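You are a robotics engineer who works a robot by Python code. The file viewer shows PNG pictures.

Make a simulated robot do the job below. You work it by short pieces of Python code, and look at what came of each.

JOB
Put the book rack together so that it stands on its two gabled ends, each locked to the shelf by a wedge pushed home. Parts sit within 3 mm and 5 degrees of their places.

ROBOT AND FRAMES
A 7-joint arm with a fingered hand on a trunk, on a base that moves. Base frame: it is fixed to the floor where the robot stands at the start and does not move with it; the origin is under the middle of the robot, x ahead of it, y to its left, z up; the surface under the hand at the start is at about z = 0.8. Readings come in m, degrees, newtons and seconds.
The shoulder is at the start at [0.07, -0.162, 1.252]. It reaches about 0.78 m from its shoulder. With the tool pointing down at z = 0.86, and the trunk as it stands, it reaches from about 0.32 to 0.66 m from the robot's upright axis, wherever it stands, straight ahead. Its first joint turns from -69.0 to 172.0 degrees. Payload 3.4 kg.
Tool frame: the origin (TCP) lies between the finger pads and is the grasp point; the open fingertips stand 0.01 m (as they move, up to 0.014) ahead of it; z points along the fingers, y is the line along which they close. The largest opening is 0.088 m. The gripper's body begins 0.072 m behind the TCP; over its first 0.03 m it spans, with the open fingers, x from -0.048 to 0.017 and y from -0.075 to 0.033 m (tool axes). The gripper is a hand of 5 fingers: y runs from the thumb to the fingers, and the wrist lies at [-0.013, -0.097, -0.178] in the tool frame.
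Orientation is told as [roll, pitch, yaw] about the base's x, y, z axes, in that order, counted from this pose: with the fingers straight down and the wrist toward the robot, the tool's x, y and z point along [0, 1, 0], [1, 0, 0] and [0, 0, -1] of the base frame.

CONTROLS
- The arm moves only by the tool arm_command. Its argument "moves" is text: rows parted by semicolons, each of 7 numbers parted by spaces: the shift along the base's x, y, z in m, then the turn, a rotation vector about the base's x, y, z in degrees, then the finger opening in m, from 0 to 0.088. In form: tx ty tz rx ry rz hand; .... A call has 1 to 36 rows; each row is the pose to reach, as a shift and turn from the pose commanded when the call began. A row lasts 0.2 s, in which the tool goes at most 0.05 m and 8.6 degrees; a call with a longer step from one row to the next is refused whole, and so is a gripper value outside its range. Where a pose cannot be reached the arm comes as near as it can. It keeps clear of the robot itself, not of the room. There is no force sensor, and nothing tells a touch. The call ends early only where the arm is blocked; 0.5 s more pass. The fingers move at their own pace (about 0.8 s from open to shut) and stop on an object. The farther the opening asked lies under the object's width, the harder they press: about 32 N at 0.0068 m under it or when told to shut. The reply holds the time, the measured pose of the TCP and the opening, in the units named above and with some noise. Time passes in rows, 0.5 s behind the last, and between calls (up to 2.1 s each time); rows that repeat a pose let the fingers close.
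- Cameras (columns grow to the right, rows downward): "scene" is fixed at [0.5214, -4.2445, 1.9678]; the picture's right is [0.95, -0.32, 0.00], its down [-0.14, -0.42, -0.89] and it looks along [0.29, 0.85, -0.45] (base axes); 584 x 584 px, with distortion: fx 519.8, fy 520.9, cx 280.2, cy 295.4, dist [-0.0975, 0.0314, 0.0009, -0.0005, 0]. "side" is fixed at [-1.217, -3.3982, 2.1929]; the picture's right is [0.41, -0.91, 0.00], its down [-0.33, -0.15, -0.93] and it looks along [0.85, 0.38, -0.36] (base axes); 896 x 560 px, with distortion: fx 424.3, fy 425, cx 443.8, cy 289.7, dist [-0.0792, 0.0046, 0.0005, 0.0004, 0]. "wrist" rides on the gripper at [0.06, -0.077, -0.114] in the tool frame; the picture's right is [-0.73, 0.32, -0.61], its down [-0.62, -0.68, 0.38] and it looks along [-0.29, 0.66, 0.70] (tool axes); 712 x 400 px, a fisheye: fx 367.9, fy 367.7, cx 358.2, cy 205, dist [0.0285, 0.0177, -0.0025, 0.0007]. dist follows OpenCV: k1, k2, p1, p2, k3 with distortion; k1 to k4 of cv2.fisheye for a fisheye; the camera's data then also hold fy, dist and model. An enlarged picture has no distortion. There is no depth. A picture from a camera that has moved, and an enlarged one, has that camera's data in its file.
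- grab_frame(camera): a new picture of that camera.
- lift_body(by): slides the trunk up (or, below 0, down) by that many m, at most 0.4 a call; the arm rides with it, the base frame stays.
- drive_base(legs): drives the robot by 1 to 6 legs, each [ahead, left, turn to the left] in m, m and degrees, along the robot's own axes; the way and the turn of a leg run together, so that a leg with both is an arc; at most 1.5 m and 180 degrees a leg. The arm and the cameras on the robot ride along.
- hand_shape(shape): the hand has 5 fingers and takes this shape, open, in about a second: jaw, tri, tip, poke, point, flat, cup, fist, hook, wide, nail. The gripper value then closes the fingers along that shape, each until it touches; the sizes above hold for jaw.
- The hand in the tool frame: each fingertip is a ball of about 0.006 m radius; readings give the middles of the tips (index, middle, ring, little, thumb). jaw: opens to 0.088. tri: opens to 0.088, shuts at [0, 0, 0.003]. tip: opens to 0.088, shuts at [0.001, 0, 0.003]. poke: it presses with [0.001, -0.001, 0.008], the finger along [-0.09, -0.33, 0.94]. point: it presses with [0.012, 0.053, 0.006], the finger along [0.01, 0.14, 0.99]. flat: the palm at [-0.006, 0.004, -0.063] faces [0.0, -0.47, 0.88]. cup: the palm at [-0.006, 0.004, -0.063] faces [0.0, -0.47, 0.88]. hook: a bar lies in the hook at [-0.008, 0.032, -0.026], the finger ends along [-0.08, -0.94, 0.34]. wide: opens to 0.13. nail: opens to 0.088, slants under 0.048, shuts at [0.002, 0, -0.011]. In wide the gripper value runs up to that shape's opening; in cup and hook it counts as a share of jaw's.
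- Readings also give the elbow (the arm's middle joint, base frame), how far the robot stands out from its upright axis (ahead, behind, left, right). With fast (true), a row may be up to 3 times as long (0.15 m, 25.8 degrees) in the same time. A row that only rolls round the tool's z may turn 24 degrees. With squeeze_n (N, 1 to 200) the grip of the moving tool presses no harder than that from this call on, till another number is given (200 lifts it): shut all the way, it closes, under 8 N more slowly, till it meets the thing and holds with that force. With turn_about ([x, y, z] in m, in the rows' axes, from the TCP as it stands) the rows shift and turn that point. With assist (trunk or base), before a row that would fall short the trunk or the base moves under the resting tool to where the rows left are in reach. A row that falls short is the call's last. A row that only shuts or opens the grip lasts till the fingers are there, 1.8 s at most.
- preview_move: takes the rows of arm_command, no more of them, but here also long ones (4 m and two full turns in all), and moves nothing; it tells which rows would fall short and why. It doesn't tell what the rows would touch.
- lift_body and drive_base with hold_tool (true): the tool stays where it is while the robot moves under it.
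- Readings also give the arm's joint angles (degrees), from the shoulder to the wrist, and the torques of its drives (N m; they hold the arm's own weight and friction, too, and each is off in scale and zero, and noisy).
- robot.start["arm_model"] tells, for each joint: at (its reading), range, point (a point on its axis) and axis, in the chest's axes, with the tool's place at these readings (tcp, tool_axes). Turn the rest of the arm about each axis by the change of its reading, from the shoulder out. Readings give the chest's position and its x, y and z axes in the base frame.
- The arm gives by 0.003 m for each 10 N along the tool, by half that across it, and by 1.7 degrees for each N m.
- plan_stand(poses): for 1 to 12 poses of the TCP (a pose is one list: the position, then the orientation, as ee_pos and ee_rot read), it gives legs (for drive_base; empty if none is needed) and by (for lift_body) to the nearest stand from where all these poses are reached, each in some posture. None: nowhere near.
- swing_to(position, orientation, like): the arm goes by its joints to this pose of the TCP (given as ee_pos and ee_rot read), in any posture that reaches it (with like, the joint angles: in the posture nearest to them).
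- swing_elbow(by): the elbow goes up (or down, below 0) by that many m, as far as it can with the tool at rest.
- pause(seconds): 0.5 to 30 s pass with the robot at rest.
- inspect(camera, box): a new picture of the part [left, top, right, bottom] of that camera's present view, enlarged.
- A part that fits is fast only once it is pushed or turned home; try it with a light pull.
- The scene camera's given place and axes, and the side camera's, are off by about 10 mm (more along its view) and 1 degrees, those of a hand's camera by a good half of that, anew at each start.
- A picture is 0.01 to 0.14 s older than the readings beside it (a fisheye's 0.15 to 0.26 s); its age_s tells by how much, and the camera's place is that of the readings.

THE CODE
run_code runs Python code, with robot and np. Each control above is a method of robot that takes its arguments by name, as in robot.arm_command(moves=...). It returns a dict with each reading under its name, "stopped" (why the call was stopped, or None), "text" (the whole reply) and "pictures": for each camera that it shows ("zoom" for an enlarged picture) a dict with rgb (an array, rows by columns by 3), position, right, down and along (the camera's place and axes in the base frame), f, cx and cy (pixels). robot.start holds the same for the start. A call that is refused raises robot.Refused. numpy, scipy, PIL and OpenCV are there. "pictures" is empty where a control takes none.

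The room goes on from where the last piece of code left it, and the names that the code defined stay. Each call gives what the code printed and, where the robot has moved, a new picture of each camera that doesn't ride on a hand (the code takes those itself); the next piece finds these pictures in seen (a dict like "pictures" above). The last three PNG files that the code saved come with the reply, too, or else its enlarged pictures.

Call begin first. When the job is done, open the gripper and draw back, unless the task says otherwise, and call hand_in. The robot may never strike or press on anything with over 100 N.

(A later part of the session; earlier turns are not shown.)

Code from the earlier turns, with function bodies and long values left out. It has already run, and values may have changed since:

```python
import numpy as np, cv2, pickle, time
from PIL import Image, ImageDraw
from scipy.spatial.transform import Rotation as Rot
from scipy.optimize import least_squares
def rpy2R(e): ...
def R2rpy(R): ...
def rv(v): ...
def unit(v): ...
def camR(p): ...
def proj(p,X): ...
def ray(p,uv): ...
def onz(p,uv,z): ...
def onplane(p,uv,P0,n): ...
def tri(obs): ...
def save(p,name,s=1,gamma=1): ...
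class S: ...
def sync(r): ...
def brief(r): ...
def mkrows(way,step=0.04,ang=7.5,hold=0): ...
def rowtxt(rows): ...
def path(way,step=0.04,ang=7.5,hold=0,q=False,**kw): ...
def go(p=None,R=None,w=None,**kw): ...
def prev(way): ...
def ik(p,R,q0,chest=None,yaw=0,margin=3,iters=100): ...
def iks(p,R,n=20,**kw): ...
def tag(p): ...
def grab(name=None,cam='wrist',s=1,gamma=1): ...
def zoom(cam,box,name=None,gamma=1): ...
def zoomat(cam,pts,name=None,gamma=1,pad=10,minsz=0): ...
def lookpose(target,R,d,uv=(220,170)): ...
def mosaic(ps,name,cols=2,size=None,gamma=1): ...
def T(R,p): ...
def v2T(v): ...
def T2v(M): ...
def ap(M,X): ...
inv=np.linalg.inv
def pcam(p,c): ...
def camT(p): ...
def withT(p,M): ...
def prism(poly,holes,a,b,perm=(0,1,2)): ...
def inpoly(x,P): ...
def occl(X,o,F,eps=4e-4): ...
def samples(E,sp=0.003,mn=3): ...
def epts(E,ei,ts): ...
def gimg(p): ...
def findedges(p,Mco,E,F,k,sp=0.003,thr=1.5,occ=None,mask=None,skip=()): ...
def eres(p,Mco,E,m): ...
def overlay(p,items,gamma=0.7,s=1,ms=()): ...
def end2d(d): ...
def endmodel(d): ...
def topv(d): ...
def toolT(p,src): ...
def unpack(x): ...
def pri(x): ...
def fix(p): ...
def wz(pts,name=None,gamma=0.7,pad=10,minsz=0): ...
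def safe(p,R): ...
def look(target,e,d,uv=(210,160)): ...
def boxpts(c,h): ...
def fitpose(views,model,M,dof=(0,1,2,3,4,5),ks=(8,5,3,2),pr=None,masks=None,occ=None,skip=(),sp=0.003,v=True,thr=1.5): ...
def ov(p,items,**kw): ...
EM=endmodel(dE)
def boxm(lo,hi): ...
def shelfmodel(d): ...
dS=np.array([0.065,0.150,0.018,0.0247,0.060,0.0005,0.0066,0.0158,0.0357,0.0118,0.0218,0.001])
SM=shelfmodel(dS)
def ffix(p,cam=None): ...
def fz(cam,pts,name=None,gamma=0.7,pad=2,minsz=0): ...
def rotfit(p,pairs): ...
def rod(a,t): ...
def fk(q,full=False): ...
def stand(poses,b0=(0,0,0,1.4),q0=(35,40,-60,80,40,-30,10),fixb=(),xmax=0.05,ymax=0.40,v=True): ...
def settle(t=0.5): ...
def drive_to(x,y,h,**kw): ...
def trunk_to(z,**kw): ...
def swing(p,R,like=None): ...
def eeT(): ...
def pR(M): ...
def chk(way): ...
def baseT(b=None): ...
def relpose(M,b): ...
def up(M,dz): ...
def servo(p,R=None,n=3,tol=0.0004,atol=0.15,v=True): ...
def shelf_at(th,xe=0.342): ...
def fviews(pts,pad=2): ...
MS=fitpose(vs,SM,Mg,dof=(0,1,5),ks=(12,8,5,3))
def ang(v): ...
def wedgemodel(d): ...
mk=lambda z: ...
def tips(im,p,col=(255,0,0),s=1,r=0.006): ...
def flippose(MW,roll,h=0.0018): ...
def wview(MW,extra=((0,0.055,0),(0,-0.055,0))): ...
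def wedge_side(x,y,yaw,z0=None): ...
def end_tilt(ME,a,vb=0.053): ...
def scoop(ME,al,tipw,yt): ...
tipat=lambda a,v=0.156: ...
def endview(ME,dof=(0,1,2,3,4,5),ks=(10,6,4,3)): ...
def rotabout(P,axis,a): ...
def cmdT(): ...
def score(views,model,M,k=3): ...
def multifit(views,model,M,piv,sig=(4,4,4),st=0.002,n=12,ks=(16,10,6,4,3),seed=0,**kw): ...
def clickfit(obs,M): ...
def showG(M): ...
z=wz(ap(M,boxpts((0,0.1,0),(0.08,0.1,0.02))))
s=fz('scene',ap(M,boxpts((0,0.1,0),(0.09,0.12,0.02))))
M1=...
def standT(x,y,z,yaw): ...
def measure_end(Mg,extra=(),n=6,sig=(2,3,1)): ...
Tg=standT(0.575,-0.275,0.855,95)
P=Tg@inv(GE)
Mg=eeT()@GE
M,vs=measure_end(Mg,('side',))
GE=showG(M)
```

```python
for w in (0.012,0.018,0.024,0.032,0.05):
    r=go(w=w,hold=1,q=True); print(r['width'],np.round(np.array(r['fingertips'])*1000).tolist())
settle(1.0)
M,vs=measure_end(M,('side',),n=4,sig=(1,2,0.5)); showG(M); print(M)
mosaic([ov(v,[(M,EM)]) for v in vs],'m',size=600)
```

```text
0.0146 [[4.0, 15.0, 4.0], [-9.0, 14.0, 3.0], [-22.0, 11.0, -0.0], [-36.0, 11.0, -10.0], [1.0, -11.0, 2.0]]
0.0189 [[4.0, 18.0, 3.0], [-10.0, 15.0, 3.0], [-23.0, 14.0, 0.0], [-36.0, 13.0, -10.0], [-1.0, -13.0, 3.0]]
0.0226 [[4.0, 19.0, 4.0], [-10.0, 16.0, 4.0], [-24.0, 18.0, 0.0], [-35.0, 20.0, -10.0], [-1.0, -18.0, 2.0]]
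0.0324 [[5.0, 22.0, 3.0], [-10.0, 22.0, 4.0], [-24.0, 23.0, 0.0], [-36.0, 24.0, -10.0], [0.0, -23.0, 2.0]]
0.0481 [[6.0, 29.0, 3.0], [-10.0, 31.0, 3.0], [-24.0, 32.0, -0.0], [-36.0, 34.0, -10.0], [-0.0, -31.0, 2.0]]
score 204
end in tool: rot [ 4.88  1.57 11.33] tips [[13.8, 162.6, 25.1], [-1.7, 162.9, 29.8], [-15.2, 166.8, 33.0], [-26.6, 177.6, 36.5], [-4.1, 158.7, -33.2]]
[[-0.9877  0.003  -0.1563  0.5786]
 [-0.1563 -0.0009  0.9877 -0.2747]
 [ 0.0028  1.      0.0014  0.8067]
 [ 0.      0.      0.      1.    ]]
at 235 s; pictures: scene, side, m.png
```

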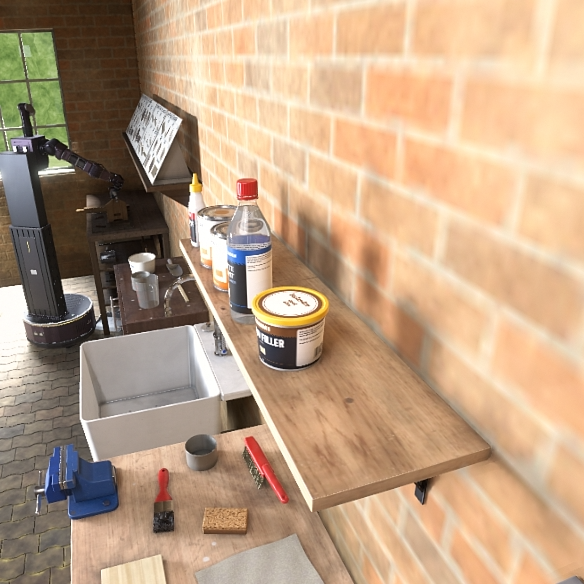

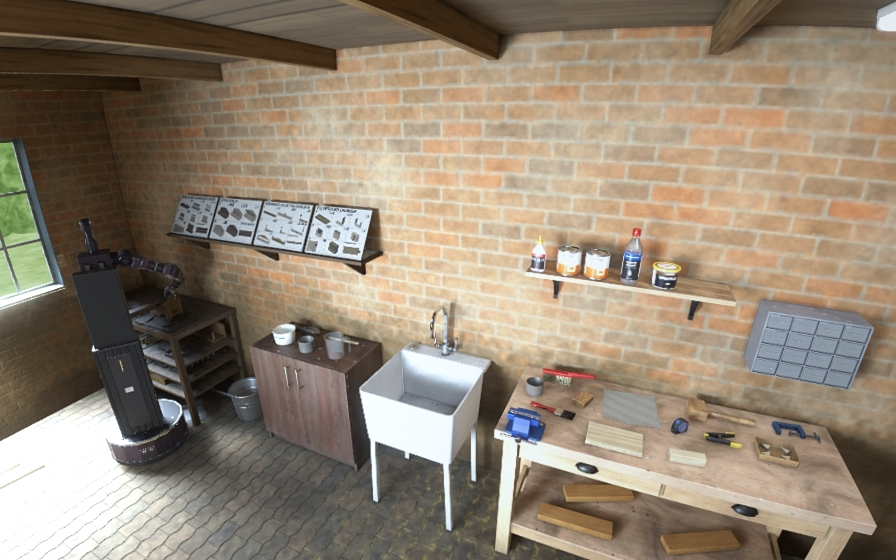

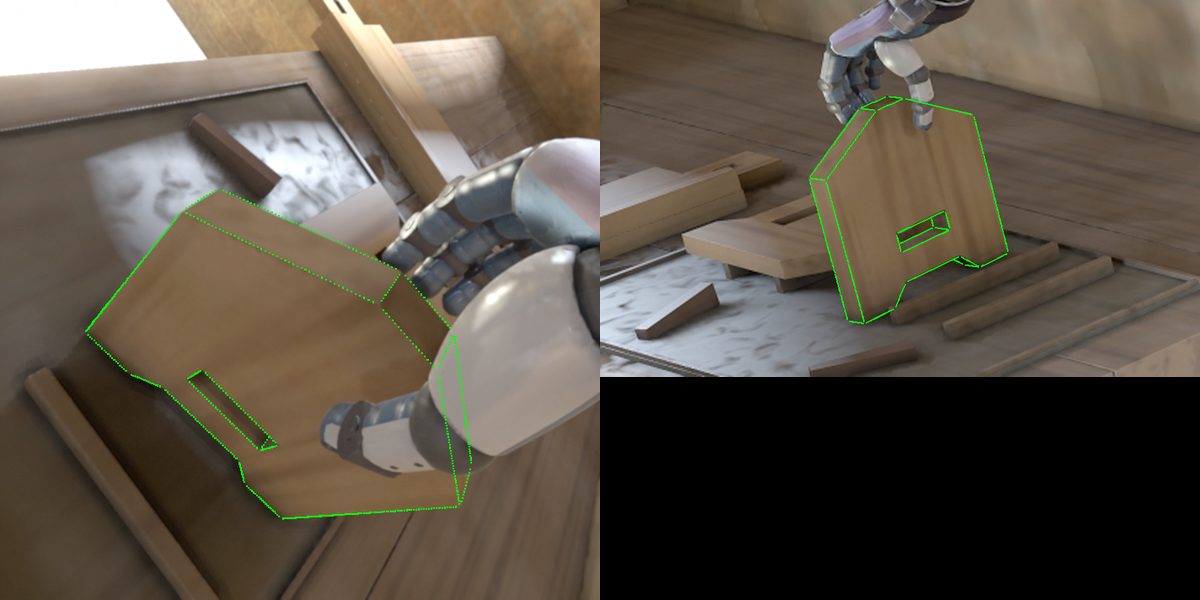

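```python
MEs=standT(M[0,3],M[1,3],M[2,3],ang(M[:3,2]))
GT=T(np.array([[1,0,0],[0,0,1],[0,-1,0.]]),[0,0.001,0.156])   # end in tool frame
go(w=0.07,hold=2,q=True); go(S.p+[0,0,0.06],step=0.015,q=True)
r=robot.hand_shape(shape='tri'); S.w=0.088; S.last=r
Pg=MEs@inv(GT)
go(*pR(up(Pg,0.05)),0.055,hold=3,q=True); print(S.last['fingertips'])
go(*pR(up(Pg,0.012)),step=0.01,hold=1,q=True); servo(*pR(up(Pg,0.012)),n=2)
M,vs=measure_end(MEs,('side',),n=3,sig=(1,1,0.5)); showG(M); print(M)
mosaic([tips(ov(vs[0],[(M,EM)]),vs[0]),ov(vs[1],[(M,EM)])],'m')
```

```text
[[0.0063, 0.0339, 0.0037], [-0.0072, 0.0325, 0.0029], [-0.0214, -0.0059, -0.0465], [-0.031, -0.0066, -0.051], [-0.0001, -0.0328, 0.0031]]
servo err mm [0.  0.3 0.2] deg [ 0.25  0.34 -0.29] cmd-meas [-1.6  0.3  0. ]
score 196
end in tool: rot [-0.14  0.19 -0.25] tips [[7.1, 163.2, 33.3], [-6.9, 163.7, 32.8], [-20.8, 213.2, -5.5], [-30.4, 217.8, -6.3], [0.4, 163.1, -33.9]]
[[-0.9878  0.0096 -0.1555  0.5777]
 [-0.1556 -0.0063  0.9878 -0.2746]
 [ 0.0084  0.9999  0.0077  0.8082]
 [ 0.      0.      0.      1.    ]]
at 243 s; pictures: scene, side, m.png
```

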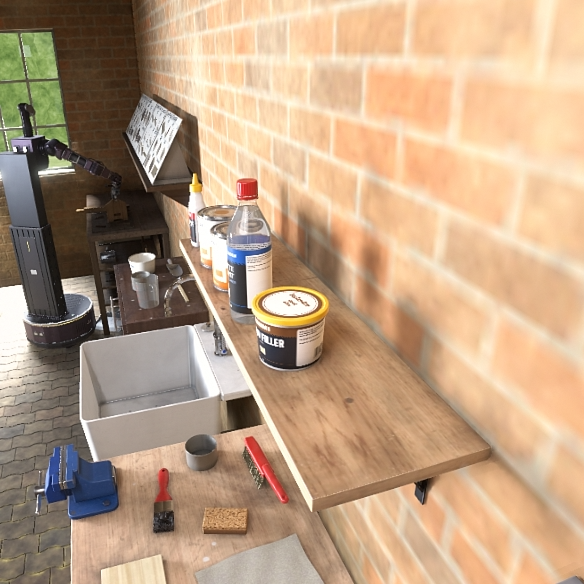

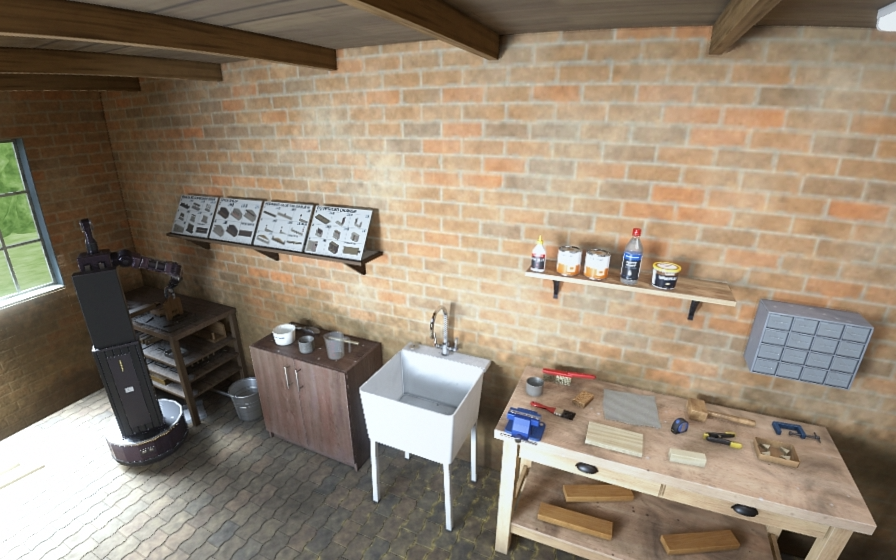

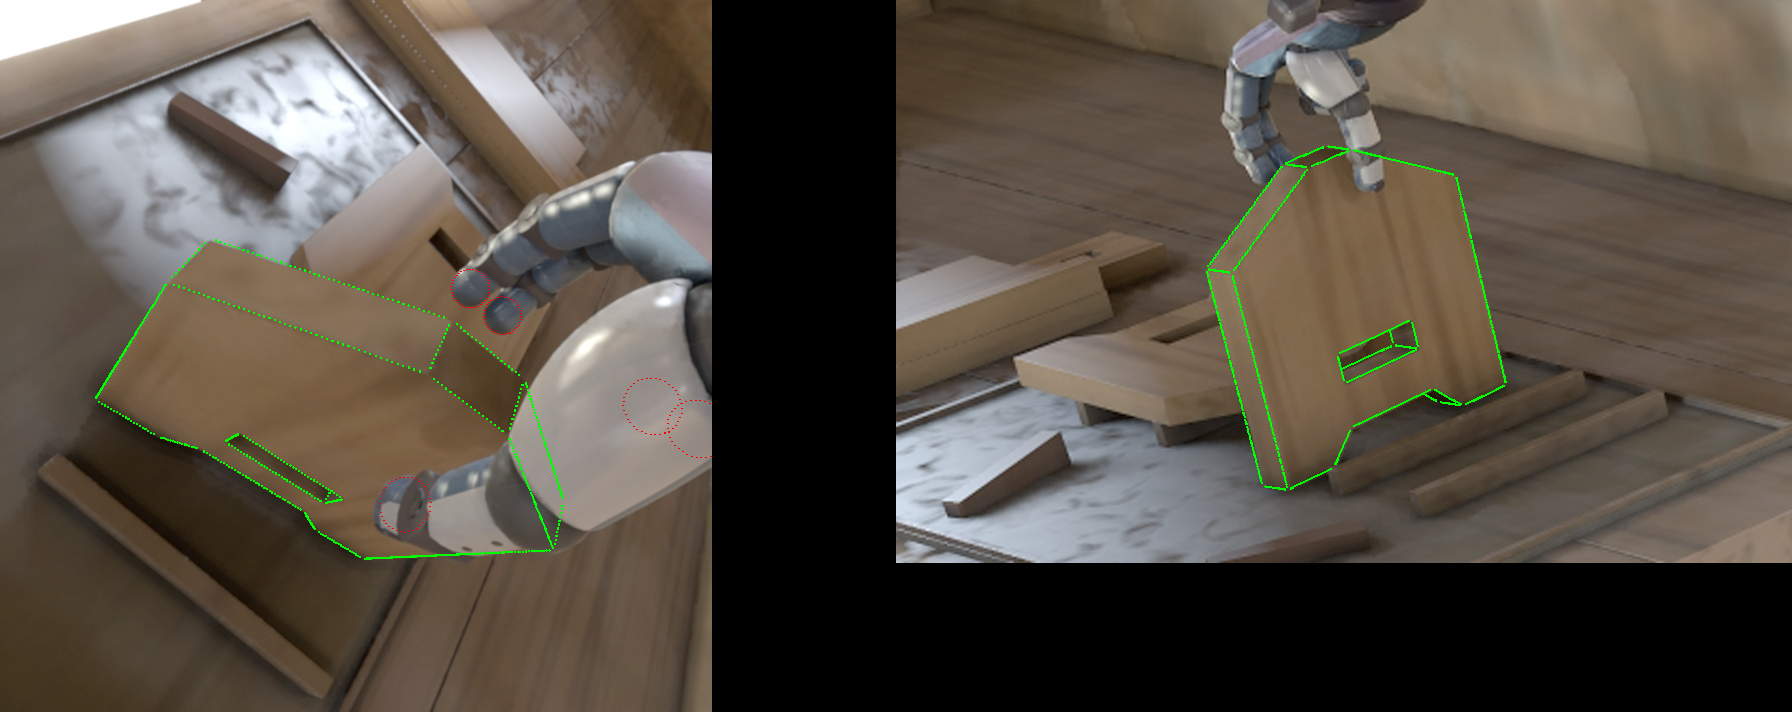

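```python
go(S.p-[0,0,0.011],step=0.005,q=True)
go(w=0.028,hold=2,q=True); r=go(w=0.0,hold=5,squeeze_n=16,q=True); print(r['width'],r['fingertips'])
M,vs=measure_end(MEs,n=3,sig=(1,1,0.5)); GE=showG(M)
go(S.p+[0,0,0.006],step=0.003,hold=1,q=True)
for i in range(3):
    r=settle(1.5); print(r['width'],r['fingertips'][:2],r['fingertips'][4])
    M,vs=measure_end(eeT()@GE,n=3,sig=(1,2,0.5)); GE=showG(M)
s=fz('side',ap(M,boxpts((0,0.12,0),(0.09,0.12,0.02))))
mosaic([tips(ov(vs[0],[(M,EM)]),vs[0]),ov(s,[(M,EM)])],'m')
```

```text
0.0121 [[0.0087, 0.0109, 0.0037], [-0.0075, 0.012, 0.0034], [-0.0211, -0.0053, -0.0543], [-0.0296, -0.0068, -0.0577], [-0.0006, -0.0147, 0.0018]]
score 209
end in tool: rot [-0.9  -0.25 -0.29] tips [[8.4, 152.8, 13.2], [-7.8, 153.0, 14.3], [-21.5, 211.0, -2.2], [-30.1, 214.3, -3.7], [-0.7, 155.1, -12.4]]
0.012 [[0.0087, 0.0109, 0.0037], [-0.0075, 0.012, 0.0034]] [-0.0006, -0.0147, 0.0018]
score 213
end in tool: rot [-0.32 -0.6  -0.39] tips [[8.4, 153.3, 13.2], [-7.8, 153.4, 14.2], [-21.4, 211.2, -1.5], [-31.4, 216.1, -3.1], [-0.7, 155.2, -12.4]]
0.012 [[0.0087, 0.0109, 0.0037], [-0.0075, 0.012, 0.0034]] [-0.0006, -0.0147, 0.0018]
score 214
end in tool: rot [-0.34 -0.57 -0.42] tips [[8.5, 153.3, 13.3], [-7.7, 153.4, 14.2], [-21.3, 211.3, -1.4], [-31.3, 216.1, -3.0], [-0.7, 155.2, -12.4]]
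0.012 [[0.0087, 0.0109, 0.0037], [-0.0075, 0.012, 0.0034]] [-0.0006, -0.0147, 0.0018]
score 217
end in tool: rot [-0.35 -0.57 -0.41] tips [[8.5, 153.2, 13.3], [-7.7, 153.4, 14.2], [-21.3, 211.2, -1.4], [-31.3, 216.1, -3.1], [-0.7, 155.2, -12.4]]
at 253 s; pictures: scene, side, m.png
```

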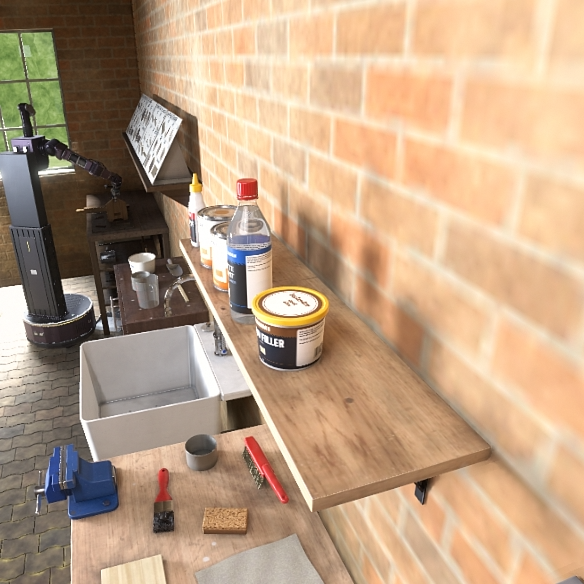

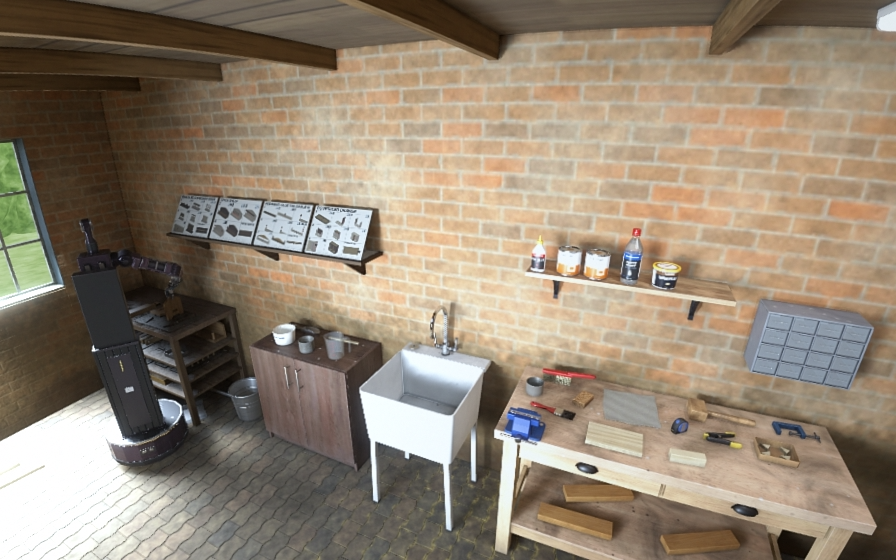

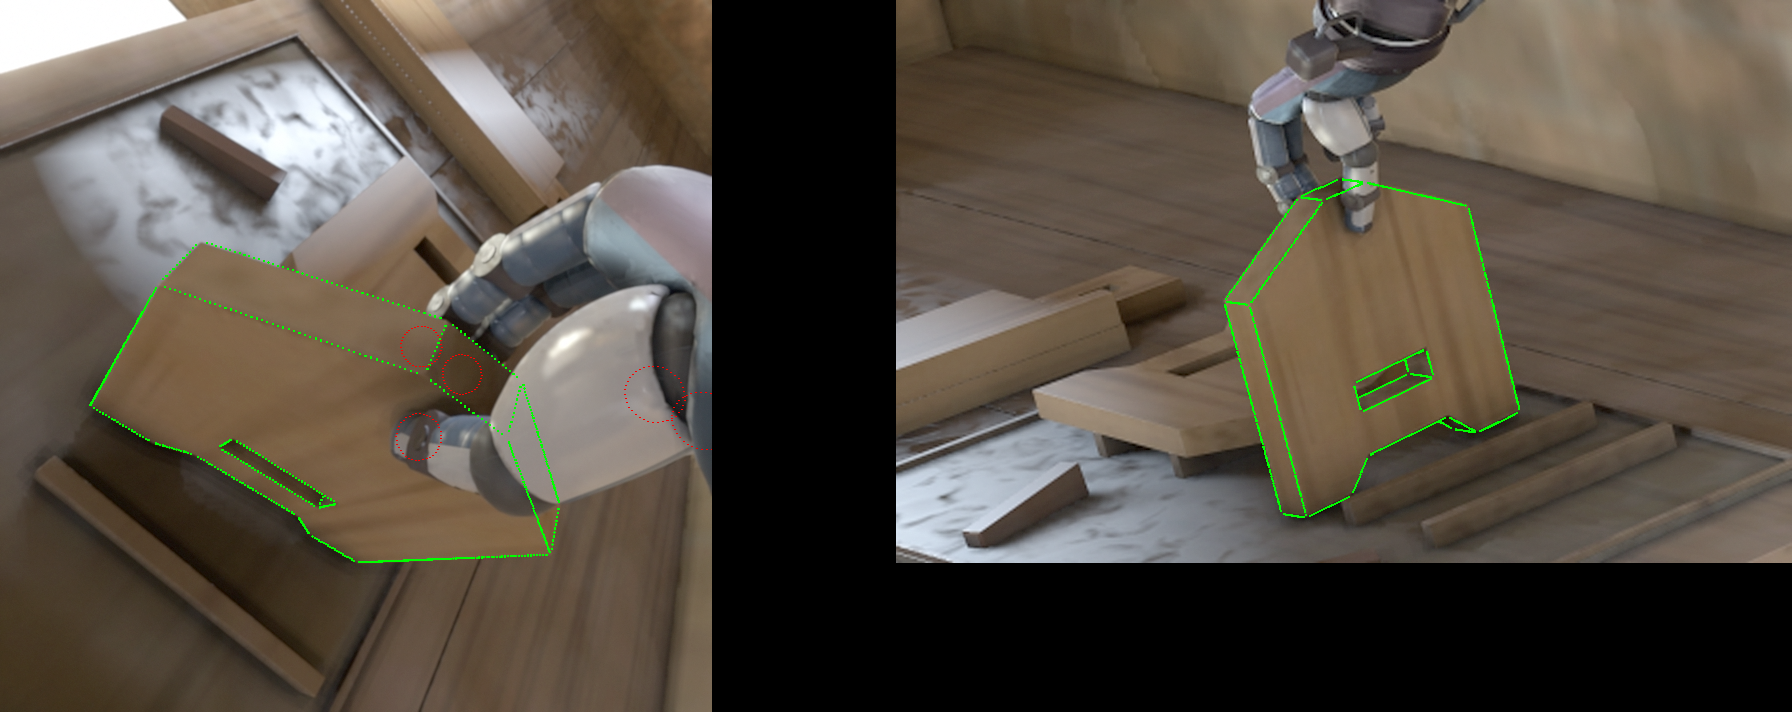

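```python
h14=r'''
def end_on(MS,s,gap=0.0):
    """end pose on tenon s (+1/-1) of shelf MS, its -n face toward the shelf, gap from the shoulder"""
    n=np.array([0,s,0.]); v=np.array([0,0,1.]); return MS@T(np.c_[np.cross(v,n),v,n],[0,s*(0.159+gap),0.009-0.0542])
'''
exec(h14); open('h14.py','w').write(h14)
Pi=[end_on(MS,-1,g)@inv(GE) for g in (0.08,0.0)]; print(Pi[0][:3,3],Pi[1][:3,3],R2rpy(Pi[1][:3,:3]))
b,Q=stand([pR(up(Pi[0],0.13))]+[pR(P) for P in Pi],b0=(-0.04,-0.2,80,1.42),q0=(15,55,-60,90,85,-48,-80),fixb=(0,))
go(S.p+[0,0,0.07],step=0.012,q=True)
way=[((0.50,-0.24,1.045),rpy2R([0,0,145]),None)]
if chk(way): path(way,step=0.01,ang=4,hold=1)
M,vs=measure_end(eeT()@GE,n=3,sig=(1,2,0.5)); GE=showG(M)
```

```text
[0.2391 0.1256 0.9127] [0.3191 0.1248 0.9127] [  0.564    0.3486 179.0293]
base [-0.04  -0.09  80.148  1.408] cost 1.55 margin [77. 65. 85. 24. 52. 26. 59.]
[[  19.   82.  -57.  120.  104.  -49.  -81.]
 [  14.   65.  -62.   97.  101.  -45.  -95.]
 [  11.   67.  -53.   83.  112.  -55. -113.]]
every row is in reach
t 257.5 pos [0.5007, -0.2403, 1.0472] rot [0.1, -0.2, 145.2] w 0.0127 stop None 
  q [30.1, 58.5, -41.9, 85.4, 100.4, -71.6, -80.0] tq [9.43, 7.8, 5.69, 2.07, 0.7, -0.01, 0.04] elb [0.4891, -0.5233, 1.2781] base [0.0473, -0.4561, 58.0] chest [0.0482, -0.4536, 1.4195]
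  err mm [ 0.7 -0.3  2.2] deg [0.0324 0.2212 0.2002]
score 206
end in tool: rot [-0.35 -0.12 -0.97] tips [[8.2, 153.2, 13.6], [-7.2, 152.9, 13.9], [-20.9, 211.4, -1.3], [-30.9, 216.3, -3.0], [-1.1, 154.6, -11.5]]
at 258 s; pictures: scene, side, 430_zoom.png
```

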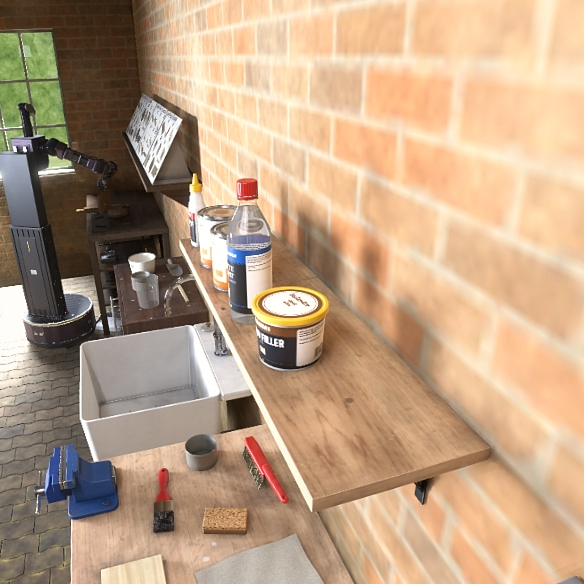

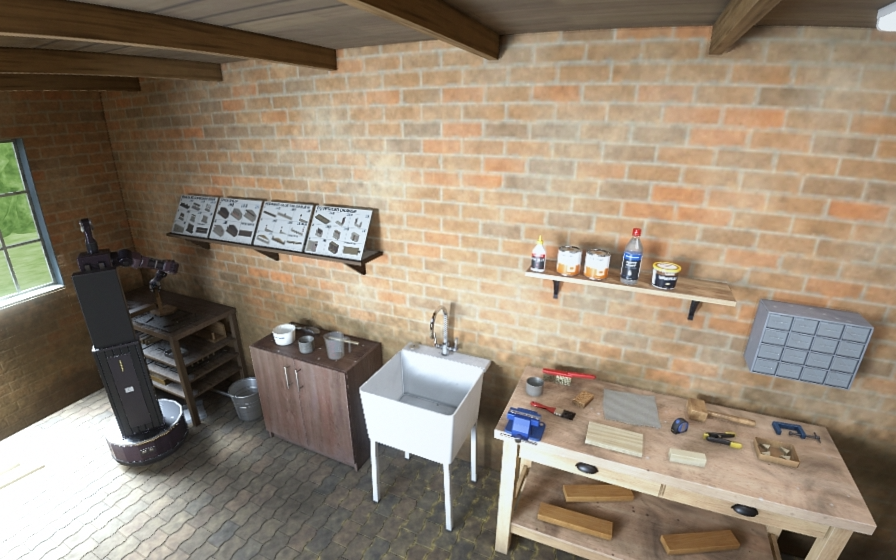

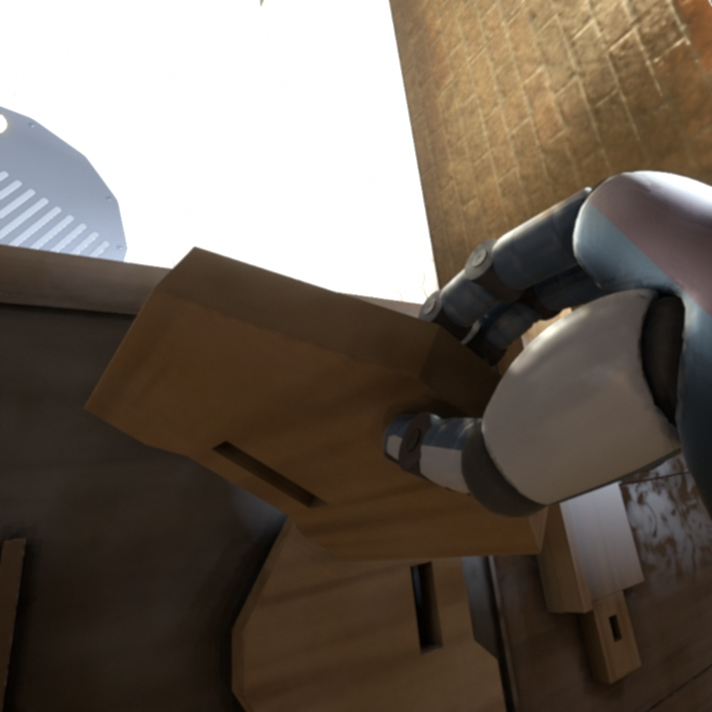

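```python
drive_to(-0.03,-0.15,84)
M,vs=measure_end(eeT()@GE,n=3,sig=(1,2,0.5)); GE=showG(M)
P=end_on(MS,-1,0.095)@inv(GE)
way=[pR(up(P,0.12))+(None,),pR(P)+(None,)]
if chk(way+[pR(end_on(MS,-1,0)@inv(GE))]): path(way,step=0.012,ang=4,hold=2)
M,vs=measure_end(eeT()@GE,n=3,sig=(1,2,0.5)); GE=showG(M)
z=wz(np.r_[ap(M,boxpts((0,0.04,-0.009),(0.07,0.03,0))),ap(MS,boxpts((0,-0.19,0.009),(0.03,0.025,0.009)))])
s=fz('scene',boxpts((0.29,0.124,0.84),(0.09,0.05,0.09)))
mosaic([ov(z,[(M,EM),(MS,SM)]),ov(s,[(M,EM),(MS,SM)])],'m')
```

```text
t 261.6 pos [0.2885, 0.2465, 1.0451] rot [0.1, -0.2, 171.5] w 0.0126 stop None 
  q [30.1, 58.5, -41.9, 85.4, 100.4, -71.6, -80.0] tq [9.23, 7.95, 5.53, 2.01, 0.78, -0.01, 0.02] elb [0.4075, -0.011, 1.2769] base [-0.0263, -0.1456, 83.8] chest [-0.0212, -0.1463, 1.4201]
score 205
end in tool: rot [-0.57  0.04 -1.61] tips [[8.0, 153.8, 13.2], [-7.4, 153.6, 13.2], [-20.8, 212.2, -1.9], [-30.8, 217.1, -3.7], [0.3, 155.2, -11.9]]
every row is in reach
t 266.6 pos [0.2245, 0.1239, 0.9142] rot [0.0, 0.6, 177.6] w 0.0126 stop None 
  q [7.9, 56.6, -47.6, 93.5, 91.4, -50.7, -86.8] tq [5.89, 7.84, 4.2, 3.06, 0.58, -0.02, 0.05] elb [0.3909, -0.0757, 1.2389] base [-0.0263, -0.1456, 83.8] chest [-0.0228, -0.1472, 1.4205]
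  err mm [ 0.1695 -2.0403  0.7854] deg [-0.0451 -0.0261 -0.2321]
score 200
end in tool: rot [ 0.54 -0.37  3.61] tips [[7.8, 154.7, 13.2], [-6.2, 154.2, 13.2], [-21.4, 212.4, -1.7], [-31.6, 217.2, -2.7], [-0.3, 156.0, -11.6]]
at 267 s; pictures: scene, side, m.png
```

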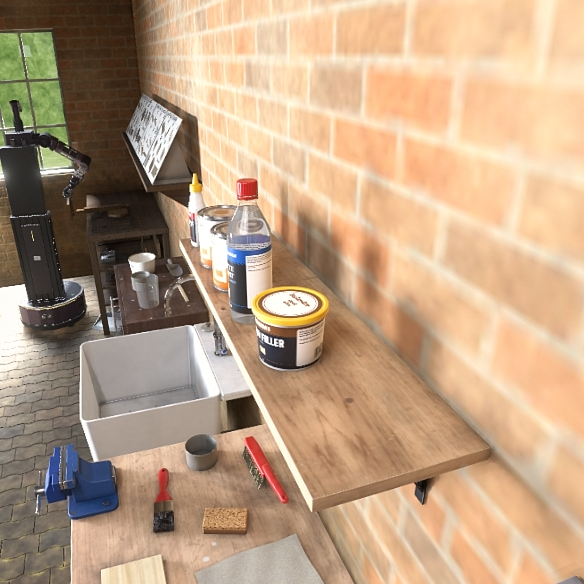

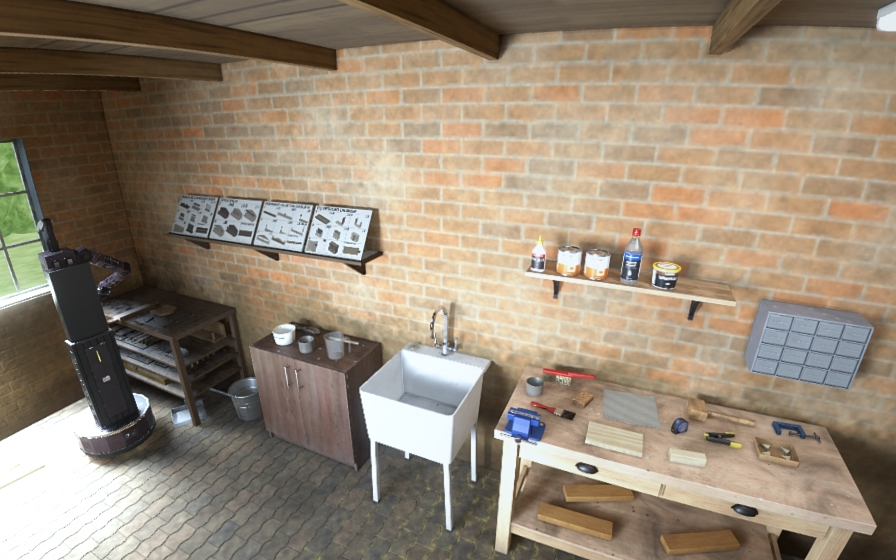

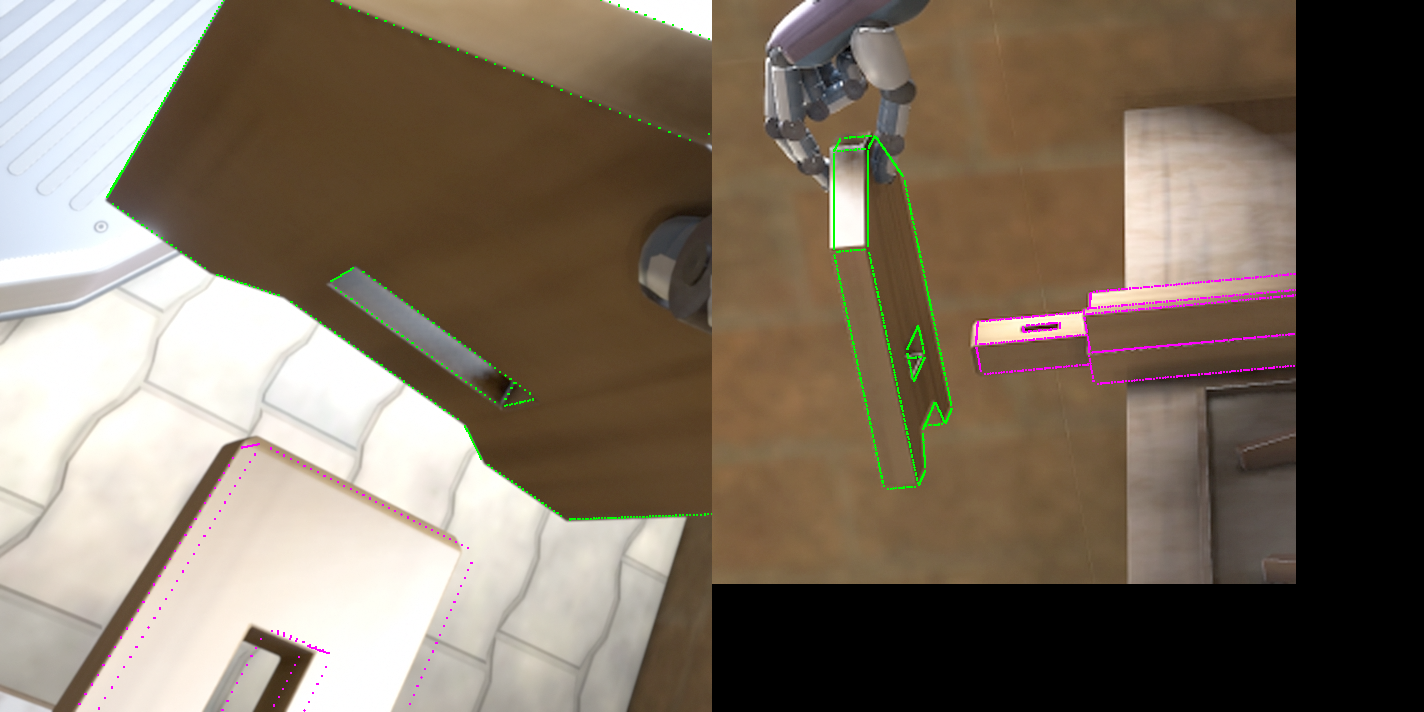

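```python
h15=r'''
def shelfmodel2(d):
    E,F=shelfmodel(d); w,L,th,tw,tl,st=d[:6]; c=0.002; ex=[]
    for s in (-1,1):
        A=[np.array(p) for p in [(-tw,s*(L+tl),st),(tw,s*(L+tl),st),(tw,s*(L+tl),th-st),(-tw,s*(L+tl),th-st)]]
        B=[np.array(p) for p in [(-tw+c,s*(L+tl+c),st+c),(tw-c,s*(L+tl+c),st+c),(tw-c,s*(L+tl+c),th-st-c),(-tw+c,s*(L+tl+c),th-st-c)]]
        for i in range(4): ex+=[(B[i],B[(i+1)%4])]; F.append(([A[i],A[(i+1)%4],B[(i+1)%4],B[i]],[]))
        F.append((B,[]))
    return np.concatenate([E,np.array(ex)]),F
def tfF(F,M): return [([ap(M,p) for p in P],[[ap(M,p) for p in H] for H in Hs]) for P,Hs in F]
def jointfit(views,objs,ks=(12,8,5,3,2),v=True):
    """objs: list of (M,model,pivot,sig6). Fixed cameras get a free image shift. Returns poses, views."""
    no=len(objs); fx=[i for i,p in enumerate(views) if p.get('cam')!='wrist']; x=np.zeros(6*no+2*len(fx))
    def mk(x):
        Ms=[]
        for j,(M,mod,piv,sig) in enumerate(objs):
            P=ap(M,piv); R=Rot.from_rotvec(x[6*j+3:6*j+6]).as_matrix(); Ms.append(T(R,P-R@P+x[6*j:6*j+3])@M)
        Cs=[camT(p) for p in views]
        for k,i in enumerate(fx): Cs[i]=Cs[i]@v2T(np.r_[0,0,0,x[6*no+2*k:6*no+2*k+2],0])
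        return Ms,Cs
    sig=np.r_[np.concatenate([np.r_[np.array(o[3][:3])/1000,np.radians(o[3][3:])] for o in objs]),np.ones(2*len(fx))*0.002/4.3]
    for k in ks:
        Ms,Cs=mk(x); ms={}
        for i,p in enumerate(views):
            for j,o in enumerate(objs):
                occ=sum([tfF(objs[l][1][1],inv(Ms[j])@Ms[l]) for l in range(no) if l!=j],[])
                ms[i,j]=findedges(p,inv(Cs[i])@Ms[j],o[1][0],o[1][1],k,occ=occ,sp=0.002)
        fs=max(0.6,k/4)
        def f(x):
            Ms,Cs=mk(x); e=np.concatenate([eres(views[i],inv(Cs[i])@Ms[j],objs[j][1][0],m) for (i,j),m in ms.items()])
            return np.r_[np.sign(e)*np.sqrt(np.log1p((e/fs)**2))*0.6,x/sig]
        s=least_squares(f,x,x_scale=sig); x=s.x
    Ms,Cs=mk(x)
    if v: print('joint',{k:(len(m['ei']),round(float(np.median(np.abs(eres(views[k[0]],inv(Cs[k[0]])@Ms[k[1]],objs[k[1]][1][0],m)))),2)) for k,m in ms.items() if len(m['ei'])},'cam shift mm',np.round(x[6*no:]*4300,1))
    return Ms,[withT(p,C) for p,C in zip(views,Cs)]
def ov2(p,items,gamma=0.7,s=1):
    a=(255*(p['rgb']/255.)**gamma).astype(np.uint8); im=Image.fromarray(a); d=ImageDraw.Draw(im); C=inv(camT(p))
    for k,(M,(E,F)) in enumerate(items):
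        ei,ts=samples(E,0.002); X=epts(E,ei,ts); c=ap(C@M,X); occ=sum([tfF(m[1],inv(M)@M2) for l,(M2,m) in enumerate(items) if l!=k],[])
        vis=~occl(X,inv(C@M)[:3,3],F+occ)&(c[:,2]>0.01)
        for u,v in pcam(p,c[vis]): d.ellipse([u-0.6,v-0.6,u+0.6,v+0.6],fill=[(0,255,0),(255,0,255),(0,255,255),(255,255,0)][k%4])
    return im
def relerr(M,MS,s):
    """mortise centre of the inner face against the tenon axis; in shelf axes"""
    D=inv(MS)@M; c=ap(D,[0,0.0542,-0.009]); rot=np.degrees(Rot.from_matrix(D[:3,:3]@(inv(MS)@end_on(MS,s))[:3,:3].T).as_rotvec())
    print('gap %.1f  across %.1f  up %.1f mm | rot (pitch,roll,yaw) %s'%((s*c[1]-0.15)*1000,c[0]*1000,(c[2]-0.009)*1000,np.round(rot,2))); return s*c[1]-0.15
def obs_end(Mg,MSg,s,ks=(12,8,5,3,2),ssig=(3,3,1.5,0.3,0.3,1),side=False):
    Mg,_=measure_end(Mg,n=3,sig=(1,2.5,0.5))
    z=wz(np.r_[ap(Mg,boxpts((0,0.05,-0.009),(0.075,0.05,0))),ap(MSg,boxpts((0,s*0.18,0.009),(0.03,0.03,0.009)))],pad=4)
    c=ap(MSg,[0,s*0.19,0.03]); vs=[z,fz('scene',boxpts(c,(0.075,0.04,0.08)))]
    if side: vs.append(fz('side',boxpts(c,(0.075,0.07,0.08))))
    (M,MSn),vs=jointfit(vs,[(Mg,EM,(0,0.054,0),(1,1,1,0.4,0.4,0.4)),(MSg,SM,(0,s*0.19,0.009),ssig)],ks=ks)
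    relerr(M,MSn,s); print('shelf',MSn[:3,3],np.round(np.degrees(T2v(MSn)[3:]),2))
    mosaic([ov2(v,[(M,EM),(MSn,SM)]) for v in vs],'m',cols=len(vs))
    return M,MSn
def move_obj(M,Mt,step=0.004,ang=1.5,hold=1):
    """shift the command by what takes the held part from M to Mt"""
    return go(*pR(Mt@inv(M)@cmdT()),step=step,ang=ang,hold=hold,q=True)
'''
exec(h15); open('h15.py','w').write(h15); SM=shelfmodel2(dS)
M,MS2=obs_end(M,MS,-1,ks=(16,12,8,5,3,2))
move_obj(M,end_on(MS2,-1,0.070),step=0.006); GE=inv(eeT())@end_on(MS2,-1,0.070)
M,MS2=obs_end(eeT()@GE,MS2,-1); GE=showG(M)
```

```text
score 202
joint {(0, 0): (342, 0.25), (0, 1): (164, 0.68), (1, 0): (505, 0.41), (1, 1): (532, 0.45)} cam shift mm [-1.5  1.7]
gap 94.1  across -0.6  up 1.4 mm | rot (pitch,roll,yaw) [ 1.45  0.41 -5.41]
shelf [0.481  0.1199 0.7996] [ -0.11   0.09 -90.6 ]
score 191
joint {(0, 0): (311, 0.24), (0, 1): (207, 0.54), (1, 0): (494, 0.32), (1, 1): (540, 0.46)} cam shift mm [-1.4  1.7]
gap 68.7  across -0.1  up 0.4 mm | rot (pitch,roll,yaw) [ 0.92 -0.98  6.96]
shelf [0.4808 0.1204 0.7998] [ -0.04   0.05 -90.44]
end in tool: rot [ 1.74  0.72 -3.31] tips [[7.6, 155.2, 14.0], [-8.0, 155.4, 14.5], [-19.3, 212.7, -5.7], [-29.1, 217.6, -8.0], [0.2, 156.2, -12.2]]
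at 268 s; pictures: scene, side, m.png
```

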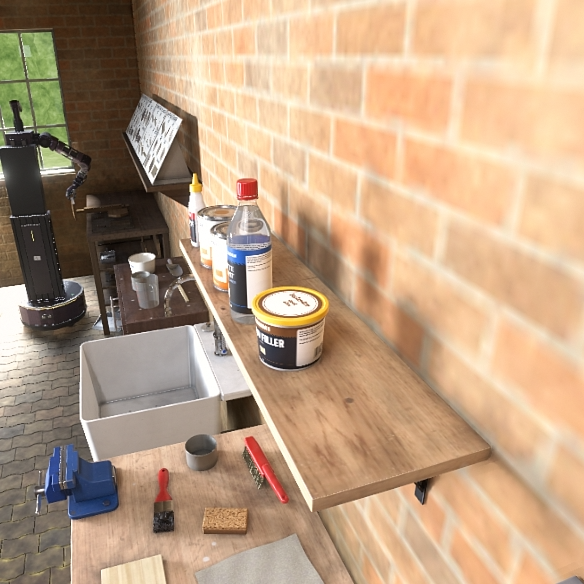

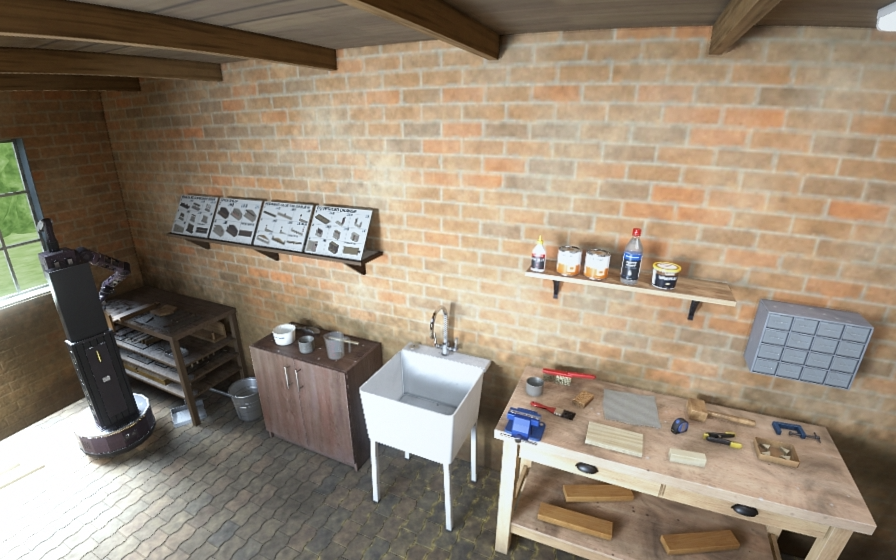

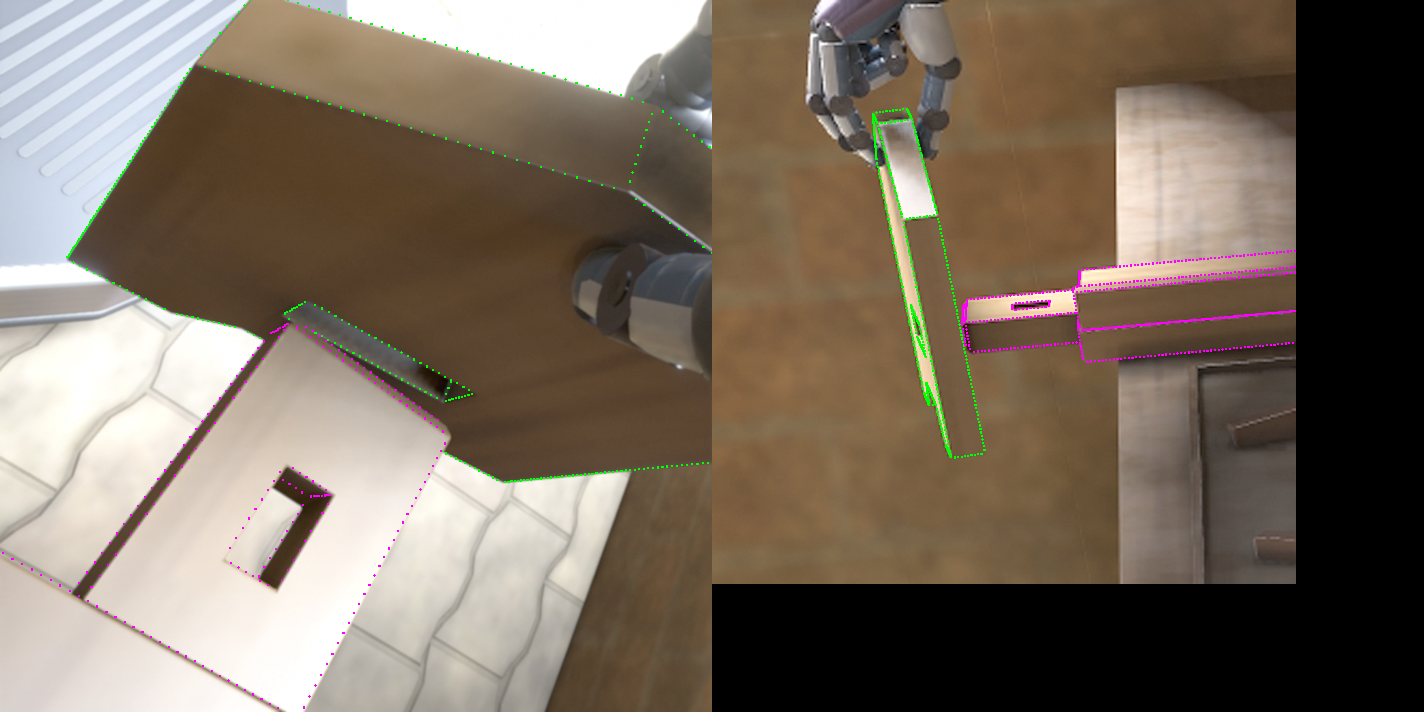

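```python
for i in range(3):
    settle(0.5); Mx,_=measure_end(eeT()@GE,n=4,sig=(1,3,0.5)); GE=showG(Mx)
relerr(Mx,MS2,-1); print(S.last['width'],S.last['fingertips'])
```

```text
score 192
end in tool: rot [ 1.23  0.04 -2.78] tips [[7.8, 155.8, 13.0], [-8.5, 155.4, 13.2], [-19.9, 212.7, -4.4], [-29.8, 217.5, -6.6], [0.1, 156.5, -11.5]]
score 194
end in tool: rot [ 1.19  0.   -2.79] tips [[7.9, 155.8, 13.0], [-8.5, 155.4, 13.2], [-19.9, 212.6, -4.4], [-29.9, 217.5, -6.5], [0.2, 156.5, -11.5]]
score 185
end in tool: rot [ 1.21 -0.12 -1.14] tips [[7.9, 155.8, 12.8], [-8.5, 155.4, 13.5], [-20.6, 212.6, -3.8], [-30.5, 217.4, -5.7], [0.7, 156.2, -11.6]]
gap 68.9  across -0.9  up 0.2 mm | rot (pitch,roll,yaw) [ 0.47 -0.06  4.78]
0.0119 [[0.008, 0.0109, 0.0027], [-0.0083, 0.0119, 0.0031], [-0.0206, -0.0039, -0.0545], [-0.0306, -0.0055, -0.0594], [0.0004, -0.0133, 0.0018]]
at 270 s; pictures: scene, side, 461_zoom.png, 464_zoom.png, 467_zoom.png
```

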